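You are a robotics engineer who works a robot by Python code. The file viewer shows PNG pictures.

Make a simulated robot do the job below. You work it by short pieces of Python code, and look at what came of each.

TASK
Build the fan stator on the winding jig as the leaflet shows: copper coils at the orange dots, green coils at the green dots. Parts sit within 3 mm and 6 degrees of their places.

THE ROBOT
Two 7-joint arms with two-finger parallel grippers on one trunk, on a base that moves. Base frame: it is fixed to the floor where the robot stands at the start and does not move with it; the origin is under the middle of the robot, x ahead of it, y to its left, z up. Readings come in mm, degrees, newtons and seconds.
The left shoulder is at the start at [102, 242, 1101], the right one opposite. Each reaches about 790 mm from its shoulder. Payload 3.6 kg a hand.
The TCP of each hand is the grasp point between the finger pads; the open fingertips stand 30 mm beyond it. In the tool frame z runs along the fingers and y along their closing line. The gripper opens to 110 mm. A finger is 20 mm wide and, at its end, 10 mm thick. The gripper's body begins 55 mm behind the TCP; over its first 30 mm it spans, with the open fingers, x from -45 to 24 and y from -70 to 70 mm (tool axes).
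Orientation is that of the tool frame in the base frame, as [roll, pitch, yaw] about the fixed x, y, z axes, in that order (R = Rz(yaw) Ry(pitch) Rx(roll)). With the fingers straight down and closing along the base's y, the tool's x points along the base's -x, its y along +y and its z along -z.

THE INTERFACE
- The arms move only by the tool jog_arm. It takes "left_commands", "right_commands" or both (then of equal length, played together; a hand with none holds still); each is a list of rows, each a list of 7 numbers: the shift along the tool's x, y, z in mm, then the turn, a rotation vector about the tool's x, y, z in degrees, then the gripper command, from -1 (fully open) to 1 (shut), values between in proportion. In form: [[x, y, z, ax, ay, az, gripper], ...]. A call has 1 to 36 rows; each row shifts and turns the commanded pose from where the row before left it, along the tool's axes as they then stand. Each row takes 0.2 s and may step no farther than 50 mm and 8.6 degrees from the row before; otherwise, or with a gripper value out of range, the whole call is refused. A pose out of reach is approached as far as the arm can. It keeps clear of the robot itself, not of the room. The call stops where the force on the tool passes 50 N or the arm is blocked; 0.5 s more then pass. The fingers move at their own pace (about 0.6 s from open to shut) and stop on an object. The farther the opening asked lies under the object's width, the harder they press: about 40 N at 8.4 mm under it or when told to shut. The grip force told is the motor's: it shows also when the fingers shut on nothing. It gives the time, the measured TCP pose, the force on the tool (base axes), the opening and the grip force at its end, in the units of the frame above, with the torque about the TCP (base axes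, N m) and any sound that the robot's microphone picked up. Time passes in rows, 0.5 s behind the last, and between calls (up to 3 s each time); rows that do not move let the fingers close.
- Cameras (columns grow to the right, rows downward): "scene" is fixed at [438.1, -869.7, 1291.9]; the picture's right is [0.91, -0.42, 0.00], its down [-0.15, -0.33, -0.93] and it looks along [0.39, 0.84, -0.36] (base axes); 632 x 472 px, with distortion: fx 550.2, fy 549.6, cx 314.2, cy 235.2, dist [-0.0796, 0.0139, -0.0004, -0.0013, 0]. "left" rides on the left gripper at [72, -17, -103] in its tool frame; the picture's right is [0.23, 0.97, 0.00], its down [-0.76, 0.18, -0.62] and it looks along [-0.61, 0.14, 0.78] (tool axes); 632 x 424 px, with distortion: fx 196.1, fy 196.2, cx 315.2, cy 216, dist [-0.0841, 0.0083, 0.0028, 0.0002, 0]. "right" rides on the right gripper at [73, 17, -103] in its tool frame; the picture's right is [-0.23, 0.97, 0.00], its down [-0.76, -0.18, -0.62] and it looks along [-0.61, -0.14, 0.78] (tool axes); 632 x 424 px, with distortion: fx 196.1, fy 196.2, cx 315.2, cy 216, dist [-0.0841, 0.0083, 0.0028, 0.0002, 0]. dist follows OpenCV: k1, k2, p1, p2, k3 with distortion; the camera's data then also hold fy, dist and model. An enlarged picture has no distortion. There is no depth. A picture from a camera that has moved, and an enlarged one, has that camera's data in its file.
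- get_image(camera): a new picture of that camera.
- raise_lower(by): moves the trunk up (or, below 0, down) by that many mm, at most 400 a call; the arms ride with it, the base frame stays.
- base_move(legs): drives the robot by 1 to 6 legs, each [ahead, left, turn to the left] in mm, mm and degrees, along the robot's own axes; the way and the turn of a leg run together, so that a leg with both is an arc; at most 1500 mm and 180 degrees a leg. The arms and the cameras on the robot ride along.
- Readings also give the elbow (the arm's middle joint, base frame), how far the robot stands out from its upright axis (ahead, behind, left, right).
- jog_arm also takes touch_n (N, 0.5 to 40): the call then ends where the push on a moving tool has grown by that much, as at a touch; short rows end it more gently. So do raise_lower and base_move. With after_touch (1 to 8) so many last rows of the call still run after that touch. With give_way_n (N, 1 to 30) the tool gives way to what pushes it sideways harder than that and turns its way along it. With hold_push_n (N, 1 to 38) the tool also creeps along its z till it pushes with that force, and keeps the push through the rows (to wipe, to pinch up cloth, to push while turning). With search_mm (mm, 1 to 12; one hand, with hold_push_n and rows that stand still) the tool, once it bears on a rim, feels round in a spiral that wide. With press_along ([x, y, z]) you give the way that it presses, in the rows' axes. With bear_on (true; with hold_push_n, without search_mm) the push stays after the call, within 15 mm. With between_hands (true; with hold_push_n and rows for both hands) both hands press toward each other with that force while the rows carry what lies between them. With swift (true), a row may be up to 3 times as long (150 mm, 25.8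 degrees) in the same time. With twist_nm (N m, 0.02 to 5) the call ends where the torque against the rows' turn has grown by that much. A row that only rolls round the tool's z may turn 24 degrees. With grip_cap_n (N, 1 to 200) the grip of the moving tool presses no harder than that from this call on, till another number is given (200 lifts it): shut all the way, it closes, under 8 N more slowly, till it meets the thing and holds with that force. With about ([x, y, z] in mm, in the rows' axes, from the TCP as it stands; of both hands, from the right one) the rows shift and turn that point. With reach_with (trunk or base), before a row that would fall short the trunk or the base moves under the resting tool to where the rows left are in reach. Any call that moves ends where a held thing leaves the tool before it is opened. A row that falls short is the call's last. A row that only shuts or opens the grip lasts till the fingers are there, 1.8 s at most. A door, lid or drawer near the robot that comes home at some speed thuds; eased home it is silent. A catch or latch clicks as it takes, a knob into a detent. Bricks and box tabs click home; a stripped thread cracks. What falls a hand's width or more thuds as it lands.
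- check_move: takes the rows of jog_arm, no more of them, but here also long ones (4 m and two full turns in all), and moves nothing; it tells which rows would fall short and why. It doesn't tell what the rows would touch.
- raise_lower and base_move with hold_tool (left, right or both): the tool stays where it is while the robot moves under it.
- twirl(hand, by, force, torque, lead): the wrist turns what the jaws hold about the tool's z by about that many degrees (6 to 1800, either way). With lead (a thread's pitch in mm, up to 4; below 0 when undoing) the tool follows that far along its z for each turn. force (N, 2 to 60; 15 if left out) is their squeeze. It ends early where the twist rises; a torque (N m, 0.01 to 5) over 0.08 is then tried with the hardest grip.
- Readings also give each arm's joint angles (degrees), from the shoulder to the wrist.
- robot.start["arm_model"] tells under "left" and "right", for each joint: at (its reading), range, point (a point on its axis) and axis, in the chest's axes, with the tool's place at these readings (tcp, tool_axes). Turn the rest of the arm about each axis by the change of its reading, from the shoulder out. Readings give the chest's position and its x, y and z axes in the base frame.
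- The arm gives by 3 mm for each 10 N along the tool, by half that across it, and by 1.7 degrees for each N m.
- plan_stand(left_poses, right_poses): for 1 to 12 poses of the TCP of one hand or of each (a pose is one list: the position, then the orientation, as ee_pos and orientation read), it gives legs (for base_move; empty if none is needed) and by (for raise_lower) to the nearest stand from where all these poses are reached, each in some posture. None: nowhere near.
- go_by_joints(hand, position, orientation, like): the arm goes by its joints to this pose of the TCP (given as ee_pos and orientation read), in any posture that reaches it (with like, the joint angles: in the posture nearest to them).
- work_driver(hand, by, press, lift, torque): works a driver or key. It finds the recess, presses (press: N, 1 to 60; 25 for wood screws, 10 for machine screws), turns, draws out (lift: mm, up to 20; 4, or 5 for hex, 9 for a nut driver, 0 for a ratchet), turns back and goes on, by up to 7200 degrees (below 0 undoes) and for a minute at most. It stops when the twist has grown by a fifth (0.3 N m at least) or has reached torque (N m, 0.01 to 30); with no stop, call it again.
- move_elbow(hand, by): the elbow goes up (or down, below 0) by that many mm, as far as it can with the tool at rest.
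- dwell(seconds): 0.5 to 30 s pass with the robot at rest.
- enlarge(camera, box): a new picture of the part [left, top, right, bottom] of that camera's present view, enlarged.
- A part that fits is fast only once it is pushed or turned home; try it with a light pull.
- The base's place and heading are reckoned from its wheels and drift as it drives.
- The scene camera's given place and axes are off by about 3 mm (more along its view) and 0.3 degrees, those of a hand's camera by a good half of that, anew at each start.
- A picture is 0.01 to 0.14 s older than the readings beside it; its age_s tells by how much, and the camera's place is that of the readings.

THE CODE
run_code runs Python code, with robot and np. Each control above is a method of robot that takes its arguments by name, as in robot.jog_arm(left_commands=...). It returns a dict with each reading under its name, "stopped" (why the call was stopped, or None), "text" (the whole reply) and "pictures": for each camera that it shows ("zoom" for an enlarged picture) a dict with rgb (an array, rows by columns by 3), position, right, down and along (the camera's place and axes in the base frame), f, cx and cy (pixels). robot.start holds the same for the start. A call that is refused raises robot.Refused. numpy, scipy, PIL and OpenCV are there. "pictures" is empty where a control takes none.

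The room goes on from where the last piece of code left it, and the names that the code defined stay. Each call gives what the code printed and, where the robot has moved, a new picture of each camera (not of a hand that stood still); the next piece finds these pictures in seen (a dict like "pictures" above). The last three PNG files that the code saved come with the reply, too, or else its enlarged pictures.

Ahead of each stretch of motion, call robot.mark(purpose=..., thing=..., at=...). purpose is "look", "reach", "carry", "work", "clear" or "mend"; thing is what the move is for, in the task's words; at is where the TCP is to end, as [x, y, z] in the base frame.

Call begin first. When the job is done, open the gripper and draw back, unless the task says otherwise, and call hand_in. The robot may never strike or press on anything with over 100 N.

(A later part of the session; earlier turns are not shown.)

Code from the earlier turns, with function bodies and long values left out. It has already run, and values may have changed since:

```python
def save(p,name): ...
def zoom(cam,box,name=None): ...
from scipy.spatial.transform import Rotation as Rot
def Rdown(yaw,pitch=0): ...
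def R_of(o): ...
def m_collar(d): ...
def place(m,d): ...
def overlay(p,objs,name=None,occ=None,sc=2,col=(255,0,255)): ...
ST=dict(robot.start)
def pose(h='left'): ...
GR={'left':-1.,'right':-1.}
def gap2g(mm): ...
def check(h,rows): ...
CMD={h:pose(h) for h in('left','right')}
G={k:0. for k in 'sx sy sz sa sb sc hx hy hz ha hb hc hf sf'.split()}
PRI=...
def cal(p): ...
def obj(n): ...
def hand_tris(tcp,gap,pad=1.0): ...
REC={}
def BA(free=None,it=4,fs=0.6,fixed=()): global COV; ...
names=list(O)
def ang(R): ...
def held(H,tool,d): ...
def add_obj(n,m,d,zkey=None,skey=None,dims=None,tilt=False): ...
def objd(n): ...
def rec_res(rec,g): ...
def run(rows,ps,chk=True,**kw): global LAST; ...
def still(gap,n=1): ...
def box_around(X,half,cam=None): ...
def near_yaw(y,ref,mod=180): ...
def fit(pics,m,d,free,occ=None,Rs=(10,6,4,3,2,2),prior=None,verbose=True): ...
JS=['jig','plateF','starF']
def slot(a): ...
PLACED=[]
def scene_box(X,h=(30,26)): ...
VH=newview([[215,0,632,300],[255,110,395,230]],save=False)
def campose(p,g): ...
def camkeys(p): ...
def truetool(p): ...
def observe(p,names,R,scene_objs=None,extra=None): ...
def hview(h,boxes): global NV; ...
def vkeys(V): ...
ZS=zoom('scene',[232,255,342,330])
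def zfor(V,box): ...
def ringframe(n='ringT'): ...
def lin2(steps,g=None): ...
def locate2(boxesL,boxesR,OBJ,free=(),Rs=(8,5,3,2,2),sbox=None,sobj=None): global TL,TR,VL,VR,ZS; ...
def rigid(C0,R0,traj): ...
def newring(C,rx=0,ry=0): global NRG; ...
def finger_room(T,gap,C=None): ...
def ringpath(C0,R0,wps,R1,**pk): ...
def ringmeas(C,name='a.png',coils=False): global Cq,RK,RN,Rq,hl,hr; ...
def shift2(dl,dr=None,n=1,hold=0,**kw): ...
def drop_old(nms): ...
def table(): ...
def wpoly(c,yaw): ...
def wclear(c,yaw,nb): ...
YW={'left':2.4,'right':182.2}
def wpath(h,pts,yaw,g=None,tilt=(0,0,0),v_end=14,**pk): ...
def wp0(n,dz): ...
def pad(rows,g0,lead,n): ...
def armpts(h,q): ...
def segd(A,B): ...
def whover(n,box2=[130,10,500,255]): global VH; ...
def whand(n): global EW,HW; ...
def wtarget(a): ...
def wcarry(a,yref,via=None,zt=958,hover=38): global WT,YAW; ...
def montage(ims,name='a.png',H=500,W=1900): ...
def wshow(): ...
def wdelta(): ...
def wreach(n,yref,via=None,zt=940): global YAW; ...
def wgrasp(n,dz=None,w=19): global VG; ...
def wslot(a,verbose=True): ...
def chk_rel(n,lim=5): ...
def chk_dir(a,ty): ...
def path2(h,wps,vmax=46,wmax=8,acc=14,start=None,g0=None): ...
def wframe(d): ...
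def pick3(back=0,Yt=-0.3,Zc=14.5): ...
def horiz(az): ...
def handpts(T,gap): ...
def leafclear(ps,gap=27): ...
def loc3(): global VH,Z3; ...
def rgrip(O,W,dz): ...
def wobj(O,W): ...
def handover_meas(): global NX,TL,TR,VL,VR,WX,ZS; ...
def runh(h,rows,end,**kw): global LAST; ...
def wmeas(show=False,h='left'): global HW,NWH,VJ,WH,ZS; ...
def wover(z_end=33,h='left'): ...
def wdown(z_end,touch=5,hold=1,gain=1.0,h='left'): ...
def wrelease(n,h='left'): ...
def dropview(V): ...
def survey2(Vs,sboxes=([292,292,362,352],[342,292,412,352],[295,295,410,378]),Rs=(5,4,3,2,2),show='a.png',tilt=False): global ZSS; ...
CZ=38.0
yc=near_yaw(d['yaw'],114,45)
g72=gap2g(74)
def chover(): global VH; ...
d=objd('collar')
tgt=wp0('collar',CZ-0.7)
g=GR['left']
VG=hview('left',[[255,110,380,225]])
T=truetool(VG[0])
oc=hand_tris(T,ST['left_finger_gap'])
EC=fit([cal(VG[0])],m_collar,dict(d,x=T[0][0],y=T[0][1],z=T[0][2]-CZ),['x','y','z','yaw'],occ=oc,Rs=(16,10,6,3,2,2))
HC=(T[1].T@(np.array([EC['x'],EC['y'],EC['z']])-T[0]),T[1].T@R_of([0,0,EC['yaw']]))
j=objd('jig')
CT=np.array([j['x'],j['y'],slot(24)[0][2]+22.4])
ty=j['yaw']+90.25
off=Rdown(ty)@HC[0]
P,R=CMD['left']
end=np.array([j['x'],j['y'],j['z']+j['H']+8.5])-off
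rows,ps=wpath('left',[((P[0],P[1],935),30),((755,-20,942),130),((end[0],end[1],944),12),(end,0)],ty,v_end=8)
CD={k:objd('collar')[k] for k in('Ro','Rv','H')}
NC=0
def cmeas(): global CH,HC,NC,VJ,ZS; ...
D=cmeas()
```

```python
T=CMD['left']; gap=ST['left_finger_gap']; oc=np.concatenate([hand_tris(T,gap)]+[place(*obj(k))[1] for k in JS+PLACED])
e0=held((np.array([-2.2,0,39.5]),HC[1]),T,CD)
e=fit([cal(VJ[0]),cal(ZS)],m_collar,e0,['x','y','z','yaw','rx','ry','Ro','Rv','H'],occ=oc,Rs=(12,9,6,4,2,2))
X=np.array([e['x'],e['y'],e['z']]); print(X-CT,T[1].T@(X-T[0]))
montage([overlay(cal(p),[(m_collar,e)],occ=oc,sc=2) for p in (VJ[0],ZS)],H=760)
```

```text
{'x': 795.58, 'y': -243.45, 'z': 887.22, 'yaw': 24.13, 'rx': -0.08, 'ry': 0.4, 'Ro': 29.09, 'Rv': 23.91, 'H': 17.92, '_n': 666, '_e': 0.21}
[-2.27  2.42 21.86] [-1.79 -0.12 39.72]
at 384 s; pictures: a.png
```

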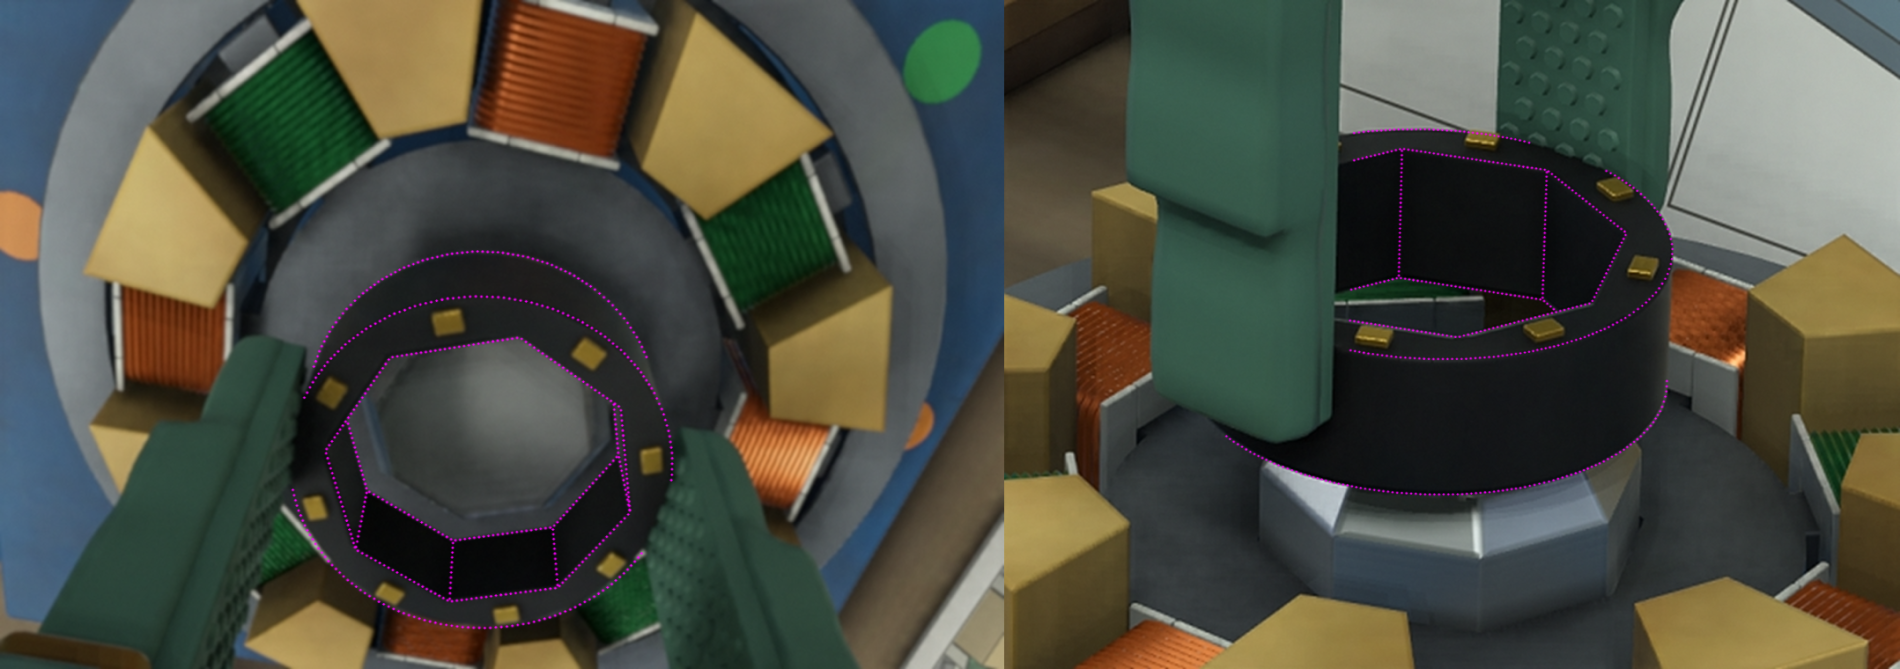

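```python
CD={k:e[k] for k in('Ro','Rv','H')}; HC=(T[1].T@(X-T[0]),T[1].T@R_of([e['rx'],e['ry'],e['yaw']])); D=CT+[0,0,14]-X; P,R=T; g=GR['left']
rows=[[*(R.T@[D[0]*f,D[1]*f,D[2]*fz]),0,0,0,g] for f,fz in((.5,.2),(.4,.25),(.1,.3),(0,.25))]+[[0,0,0,0,0,0,g]]*2
r=runh('left',rows,(P+D,R),touch_n=5); D=cmeas()
```

```text
t=385.1 pos=[ 798.  -243.4  921.3] ori=[-179.4, -0.1, 114.4] err=[0.65 0.72 2.23] eang=[-0.06  0.41  0.01] F=[0.5, -0.2, -0.2] T=[-0.03, 0.02, -0.03] gap=56.9 gf=37.4 q=[70.7, -2.5, -81.8, 62.9, 98.0, -105.2, 31.6] stop=None
  tool [ 796.53 -245.07  918.71] [ -0.09   0.23 114.38] vs cmd [-0.81 -0.95 -0.36]
  collar-target [-0.92 -0.96 13.56] dyaw -0.36 tilt [-0.03  0.22] in hand [-1.77 -0.19 39.8 ] res [0.44, 0.4, 0.41, 0.72]
at 385 s; pictures: scene, left, a.png
```

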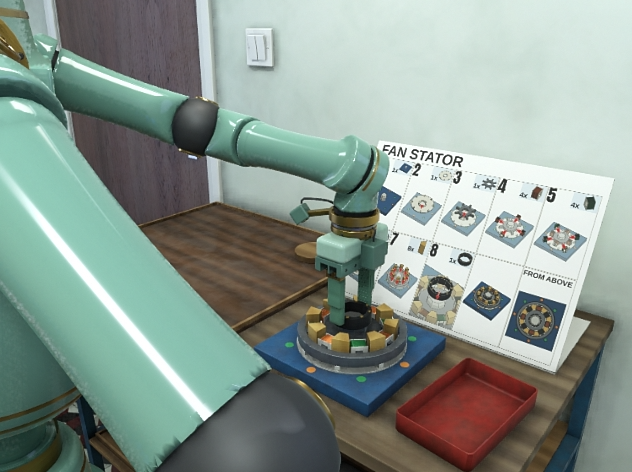

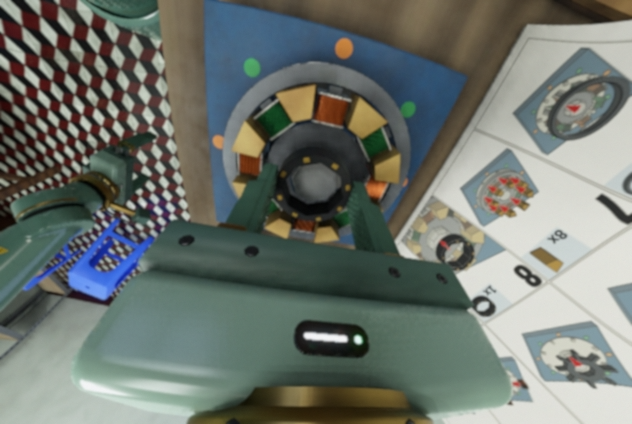

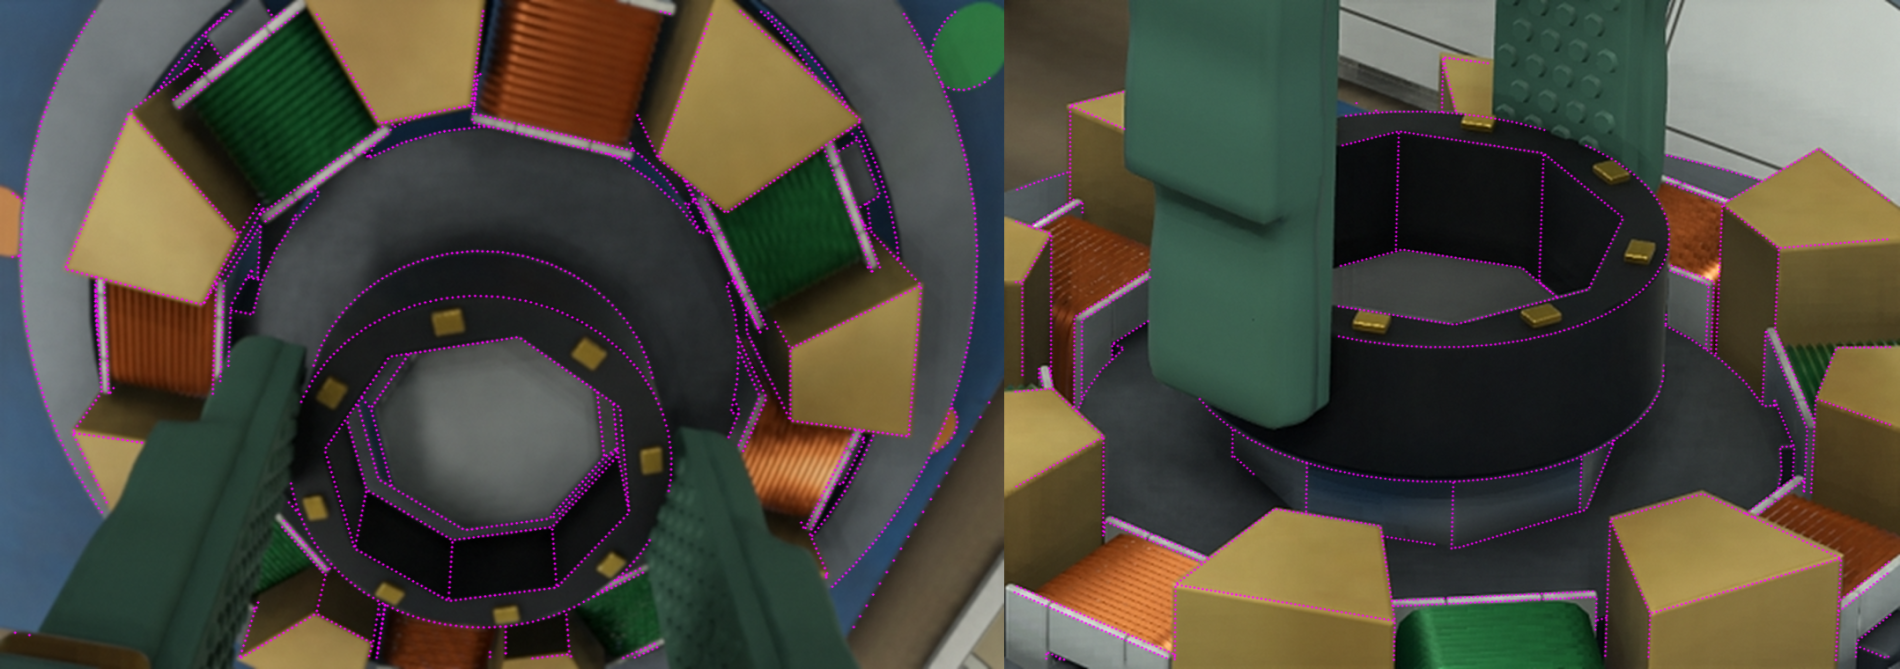

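```python
P,R=CMD['left']; g=GR['left']; st=[[1.0,1.05,-1.0],[0,0,-1.5],[0,0,-2],[0,0,-2.5],[0,0,-2.5],[0,0,-2],[0,0,-1.5],[0,0,-1.0],[0,0,-0.8]]
rows=[[*(R.T@s),0,0,0,g] for s in st]+[[0,0,0,0,0,0,g]]*2
r=runh('left',rows,(P+np.sum(st,0),R),touch_n=7); print(ST.get('left_mean force')); D=cmeas()
```

```text
t=387.5 pos=[ 800.  -242.9  909.1] ori=[-179.5, 0.0, 114.4] err=[2.47 1.12 5.19] eang=[-0.11  0.23  0.02] F=[-1.5, 0.4, 0.7] T=[0.01, 0.01, -0.01] gap=56.9 gf=36.9 q=[69.5, -3.1, -81.9, 60.8, 96.2, -103.4, 29.5] stop=None
[-1.18, 0.2, 0.62]
  tool [ 798.04 -244.07  905.85] [ -0.14   0.24 114.29] vs cmd [ 0.5  -0.06  1.94]
  collar-target [0.44 0.01 0.73] dyaw -0.36 tilt [0.43 0.48] in hand [-1.72 -0.32 39.76] res [0.51, 0.44, 0.37, 0.47]
at 388 s; pictures: scene, left, a.png
```

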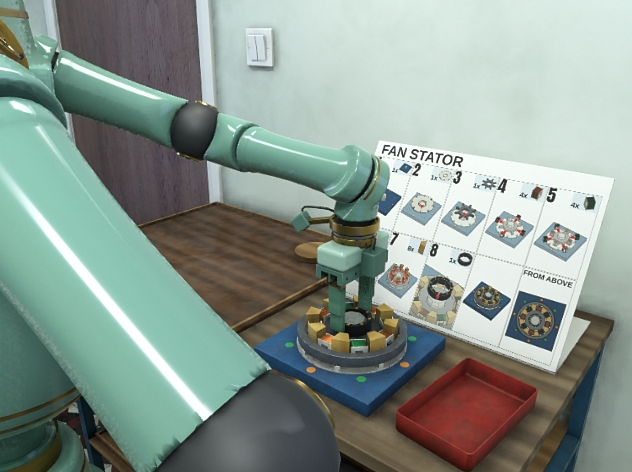

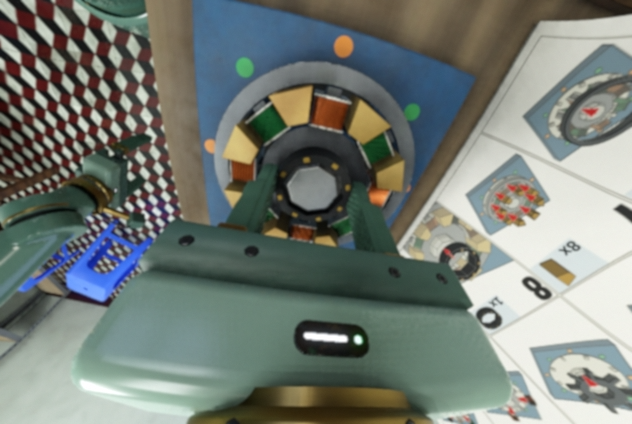

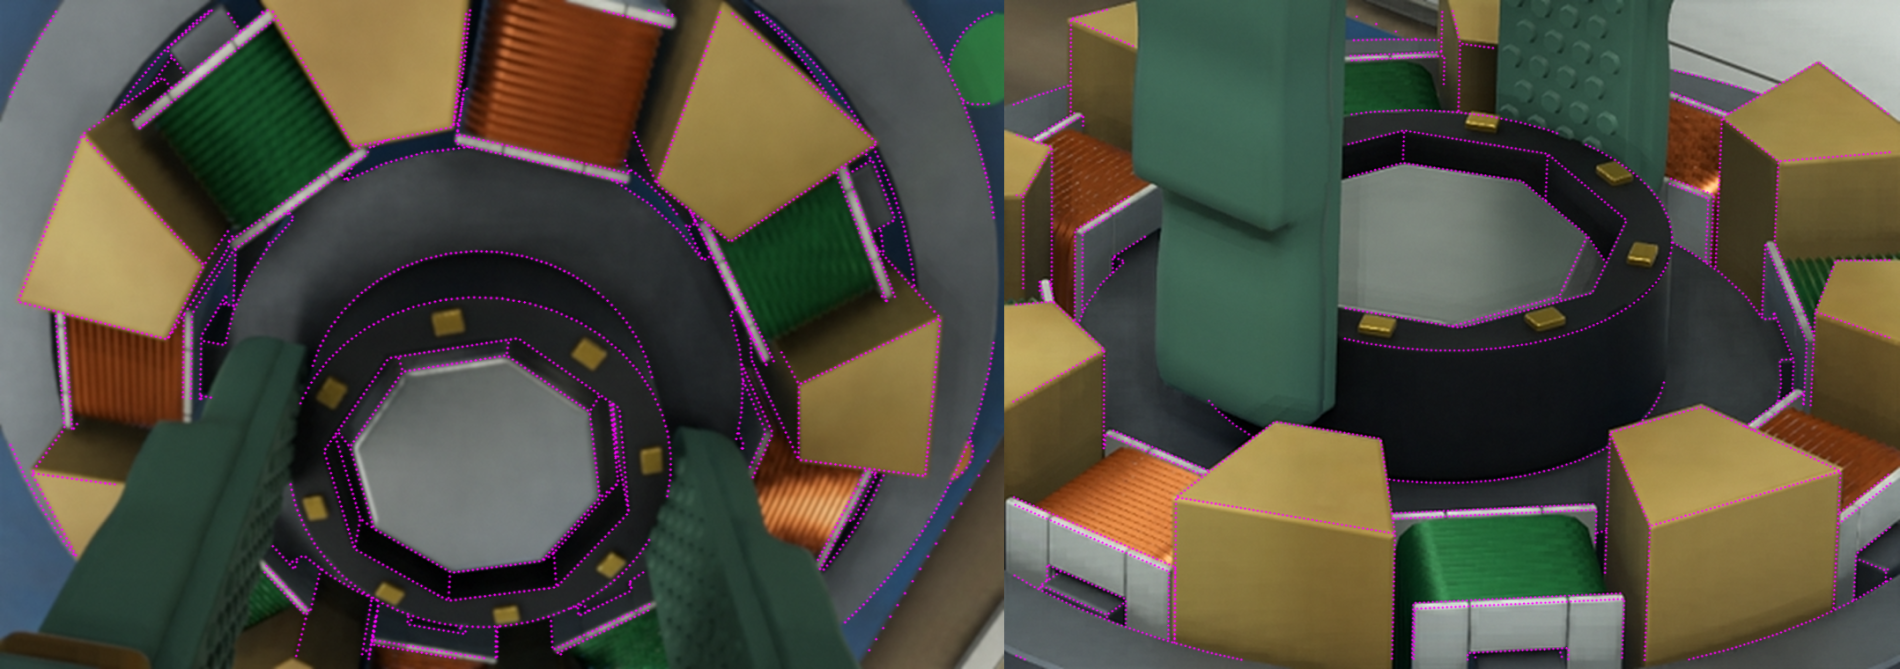

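```python
P,R=CMD['left']; robot.mark(purpose='work',thing='collar',at=[float(x) for x in P-[0,0,1]])
st=[[-0.2,0,-1.0],[0,0,-1.0],[0,0,-0.8]]; rows=[[*(R.T@s),0,0,0,g] for s in st]+[[0,0,0,0,0,0,g]]*3
r=runh('left',rows,(P+np.sum(st,0),R),touch_n=8); print(ST.get('left_mean force')); D=cmeas()
```

```text
t=388.8 pos=[ 799.9 -243.1  908.9] ori=[-179.8, 0.0, 114.4] err=[2.06 0.97 5.85] eang=[ 0.06 -0.05  0.11] F=[-1.9, 0.0, 0.5] T=[0.01, 0.0, 0.0] gap=56.9 gf=37.7 q=[69.4, -3.1, -82.0, 61.0, 95.9, -103.4, 29.7] stop=stopped in row 4 (left hand): the force on the tool changed by as much as was asked; the commanded pose now lies on the row's line, as far along as the tool got
["left joints allow a turn about the tool's z of: [200.0, -140.0]", "stopped in row 4 (left hand): the force on the tool changed by as much as was asked; the commanded pose now lies on the row's line, as far along as the tool got"]
[-1.18, 0.2, 0.62]
  tool [ 797.88 -244.22  905.71] [ -0.02  -0.04 114.32] vs cmd [ 0.04 -0.14  2.66]
  collar-target [ 0.42 -0.03  0.65] dyaw -0.33 tilt [0.58 0.36] in hand [-1.67 -0.36 39.7 ] res [0.54, 0.48, 0.43, 0.59]
at 389 s; pictures: scene, a.png
```

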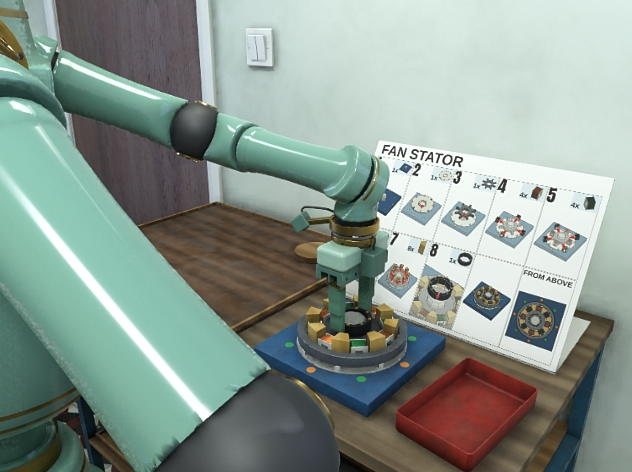

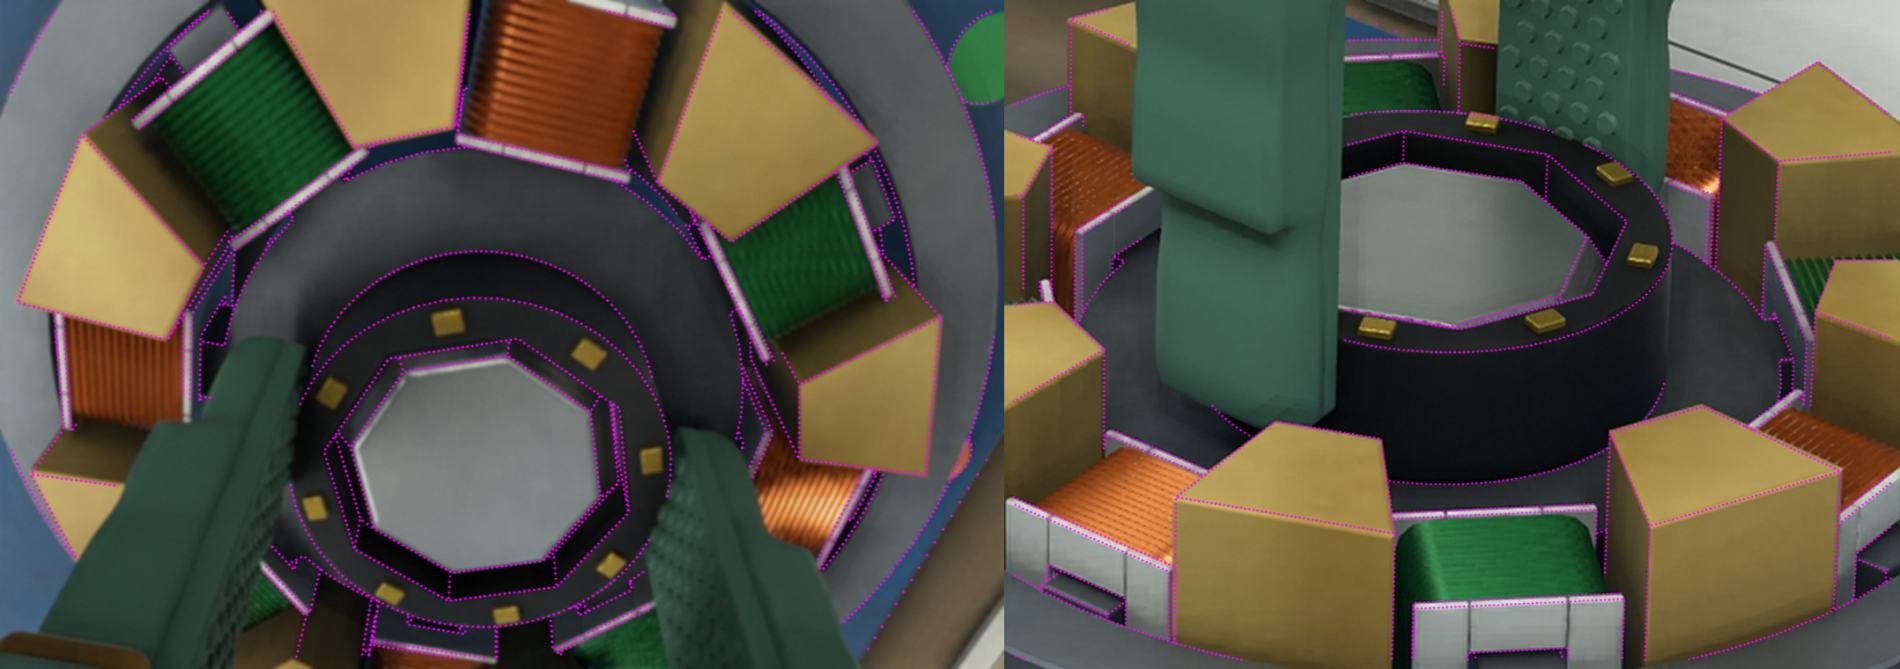

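```python
P,R=CMD['left']; fin=np.array([758,-160,1065.]); robot.mark(purpose='clear',thing='collar',at=[float(x) for x in fin])
rows,ps=path2('left',[dict(p=P+[0,0,20],v=8,r=4),dict(p=P+[0,0,60],r=25,v=25),dict(p=fin,g=-1.0)],g0=gap2g(64))
rows=still(64,3)+rows+[[0,0,0,0,0,0,-1.0]]*4; run(rows,ps)
e=objd(CH); add_obj('cP',m_collar,dict(e,rx=0,ry=0),dims=dict(CD),tilt=True); PLACED.append('cP')
VL=hview('left',[[250,115,390,240],[200,70,450,255]]); survey2([VL])
for k in PLACED[-1:]: d=objd(k); print('collar',np.round([d['x']-G['jig.x'],d['y']-G['jig.y'],d['z']-(objd(JS[2])['z']+objd(JS[2])['H']),near_yaw(d['yaw']-G['jig.yaw'],0,45)],2))
p=objd('plateF'); print('plate',np.round([p['x']-G['jig.x'],p['y']-G['jig.y'],p['yaw']-G['jig.yaw']],2))
save(zoom('scene',[250,280,450,420]),'b.png'); save(VL[1],'c.png')
```

```text
t=392.6 pos=[ 760.3 -160.1 1068.3] ori=[-179.8, 0.1, 114.5] err=[ 2.3 -0.1  3.3] eang=[-0.15  0.18  0.18] F=[-0.2, 0.1, 0.0] T=[0.02, 0.0, 0.0] gap=107.6 gf=0.0 q=[87.1, 17.5, -81.5, 96.2, 124.0, -119.5, 52.6] stop=None
star [0.41 0.09 0.87] ring [ 1.06  0.16  6.92  0.16 -0.1 ]
k24 @24 r=54.44 t=0.90 dyaw=0.32 z=0.00 
k294 @294 r=55.19 t=1.62 dyaw=0.98 z=0.00 
k204 @204 r=55.81 t=0.54 dyaw=1.16 z=0.00 
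k114 @114 r=53.42 t=0.98 dyaw=0.86 z=0.00 
k159 @159 r=54.16 t=1.56 dyaw=0.99 z=0.00 
k339 @339 r=54.50 t=0.32 dyaw=0.97 z=0.00 
k249 @249 r=55.34 t=1.27 dyaw=-0.19 z=0.00 
k69 @69 r=54.54 t=0.81 dyaw=-0.46 z=0.00 
w2P @181 r=57.42 t=0.59 dyaw=1.47 z=0.61 tilt 0.0 0.0
w6P @316 r=58.11 t=1.37 dyaw=-0.30 z=0.44 tilt 0.0 0.0
w7P @271 r=58.62 t=1.16 dyaw=-0.18 z=0.58 tilt 0.0 0.0
w8P @226 r=57.43 t=0.45 dyaw=0.30 z=0.58 tilt 0.0 0.0
w5P @1 r=56.36 t=0.46 dyaw=0.58 z=0.66 tilt 0.0 0.0
w4P @136 r=58.46 t=0.75 dyaw=0.48 z=0.69 tilt 0.0 0.0
w3P @91 r=58.05 t=0.21 dyaw=0.81 z=0.70 tilt 0.0 0.0
w1P @46 r=57.89 t=1.91 dyaw=2.20 z=0.64 tilt 0.0 0.0
cP @24 r=0.77 t=-0.20 dyaw=0.06 z=22.78 tilt 0.0 0.0
collar [0.79 0.13 0.11 0.06]
plate [ 0.15 -0.46 -0.05]
at 393 s; pictures: scene, left, a.png, b.png, c.png
```

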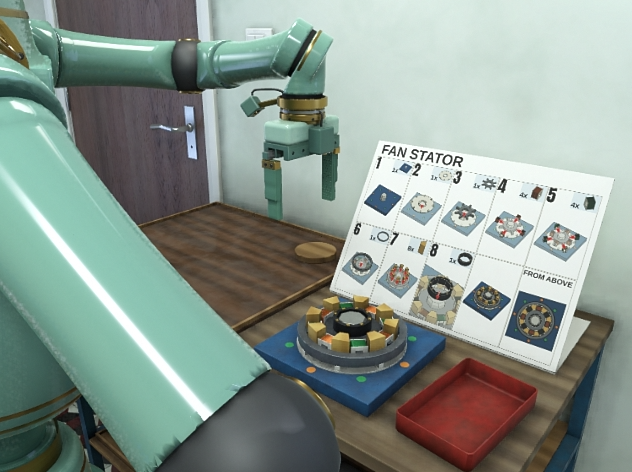

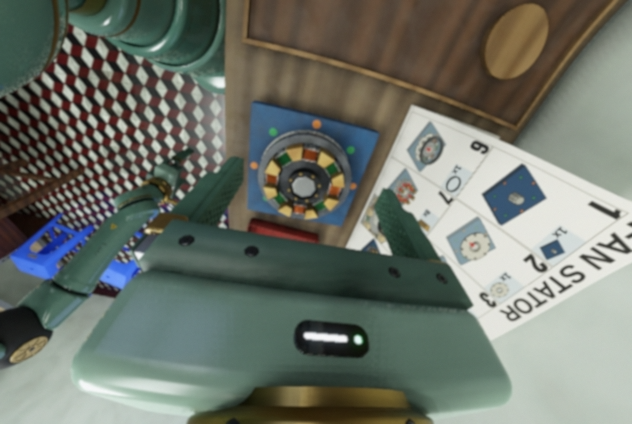

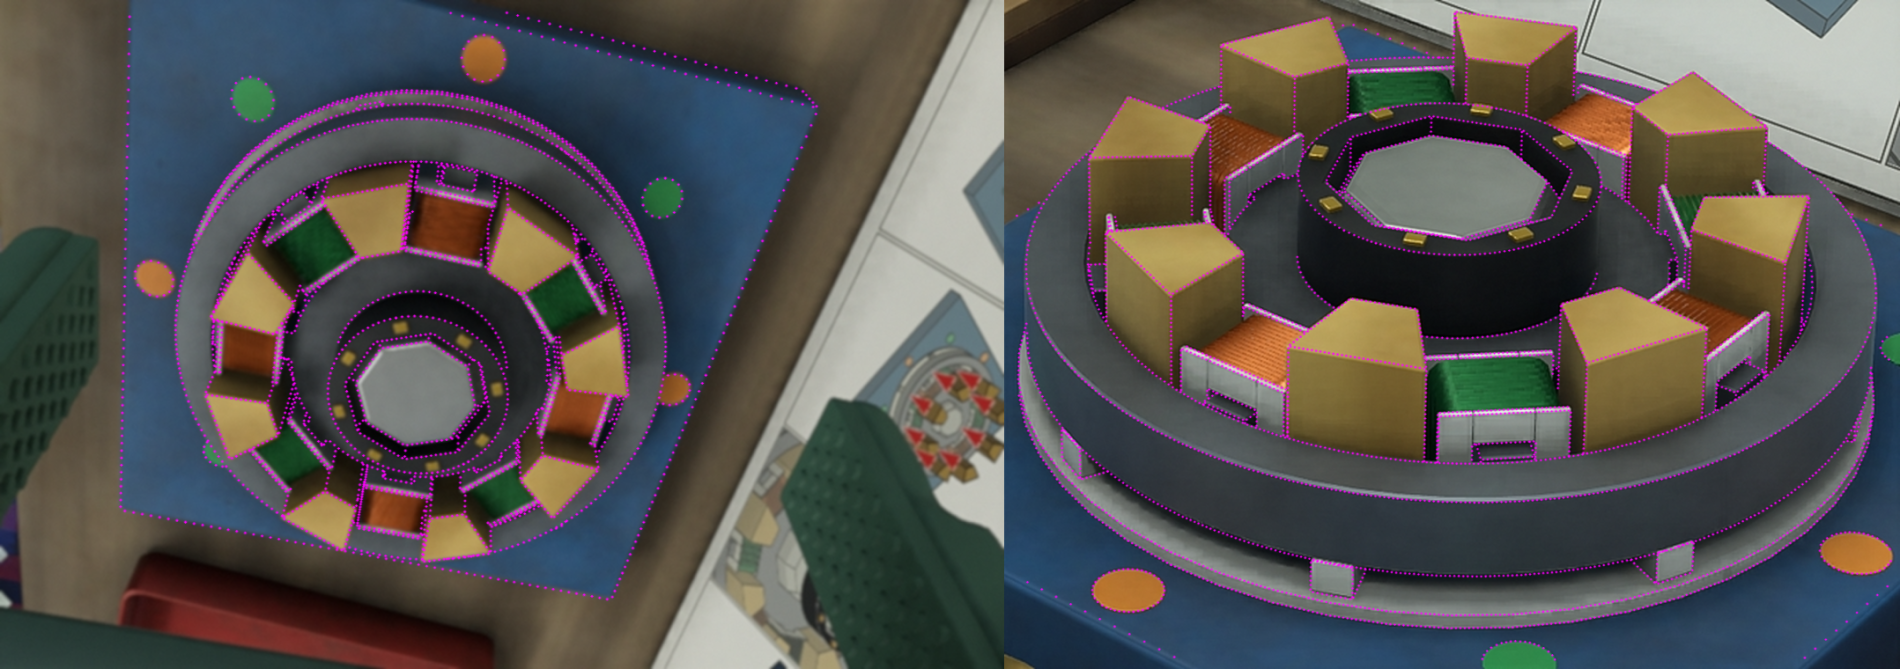

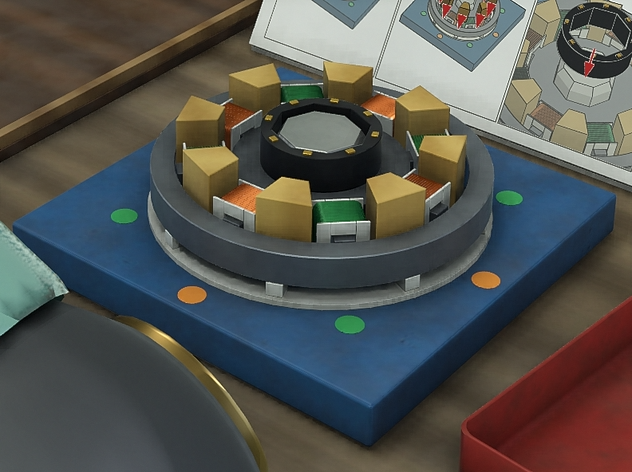

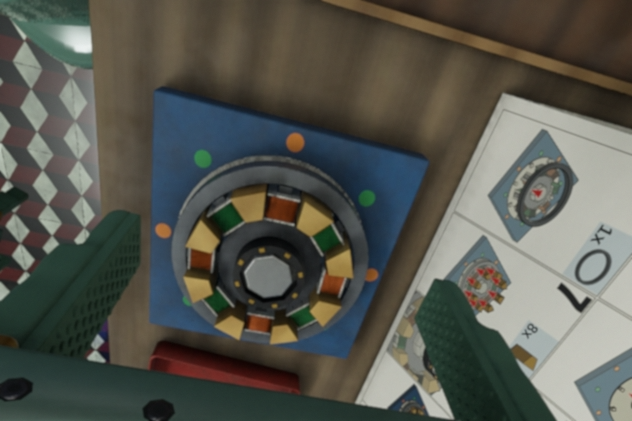

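Request:
hand_in()

```text
Handed in.
```

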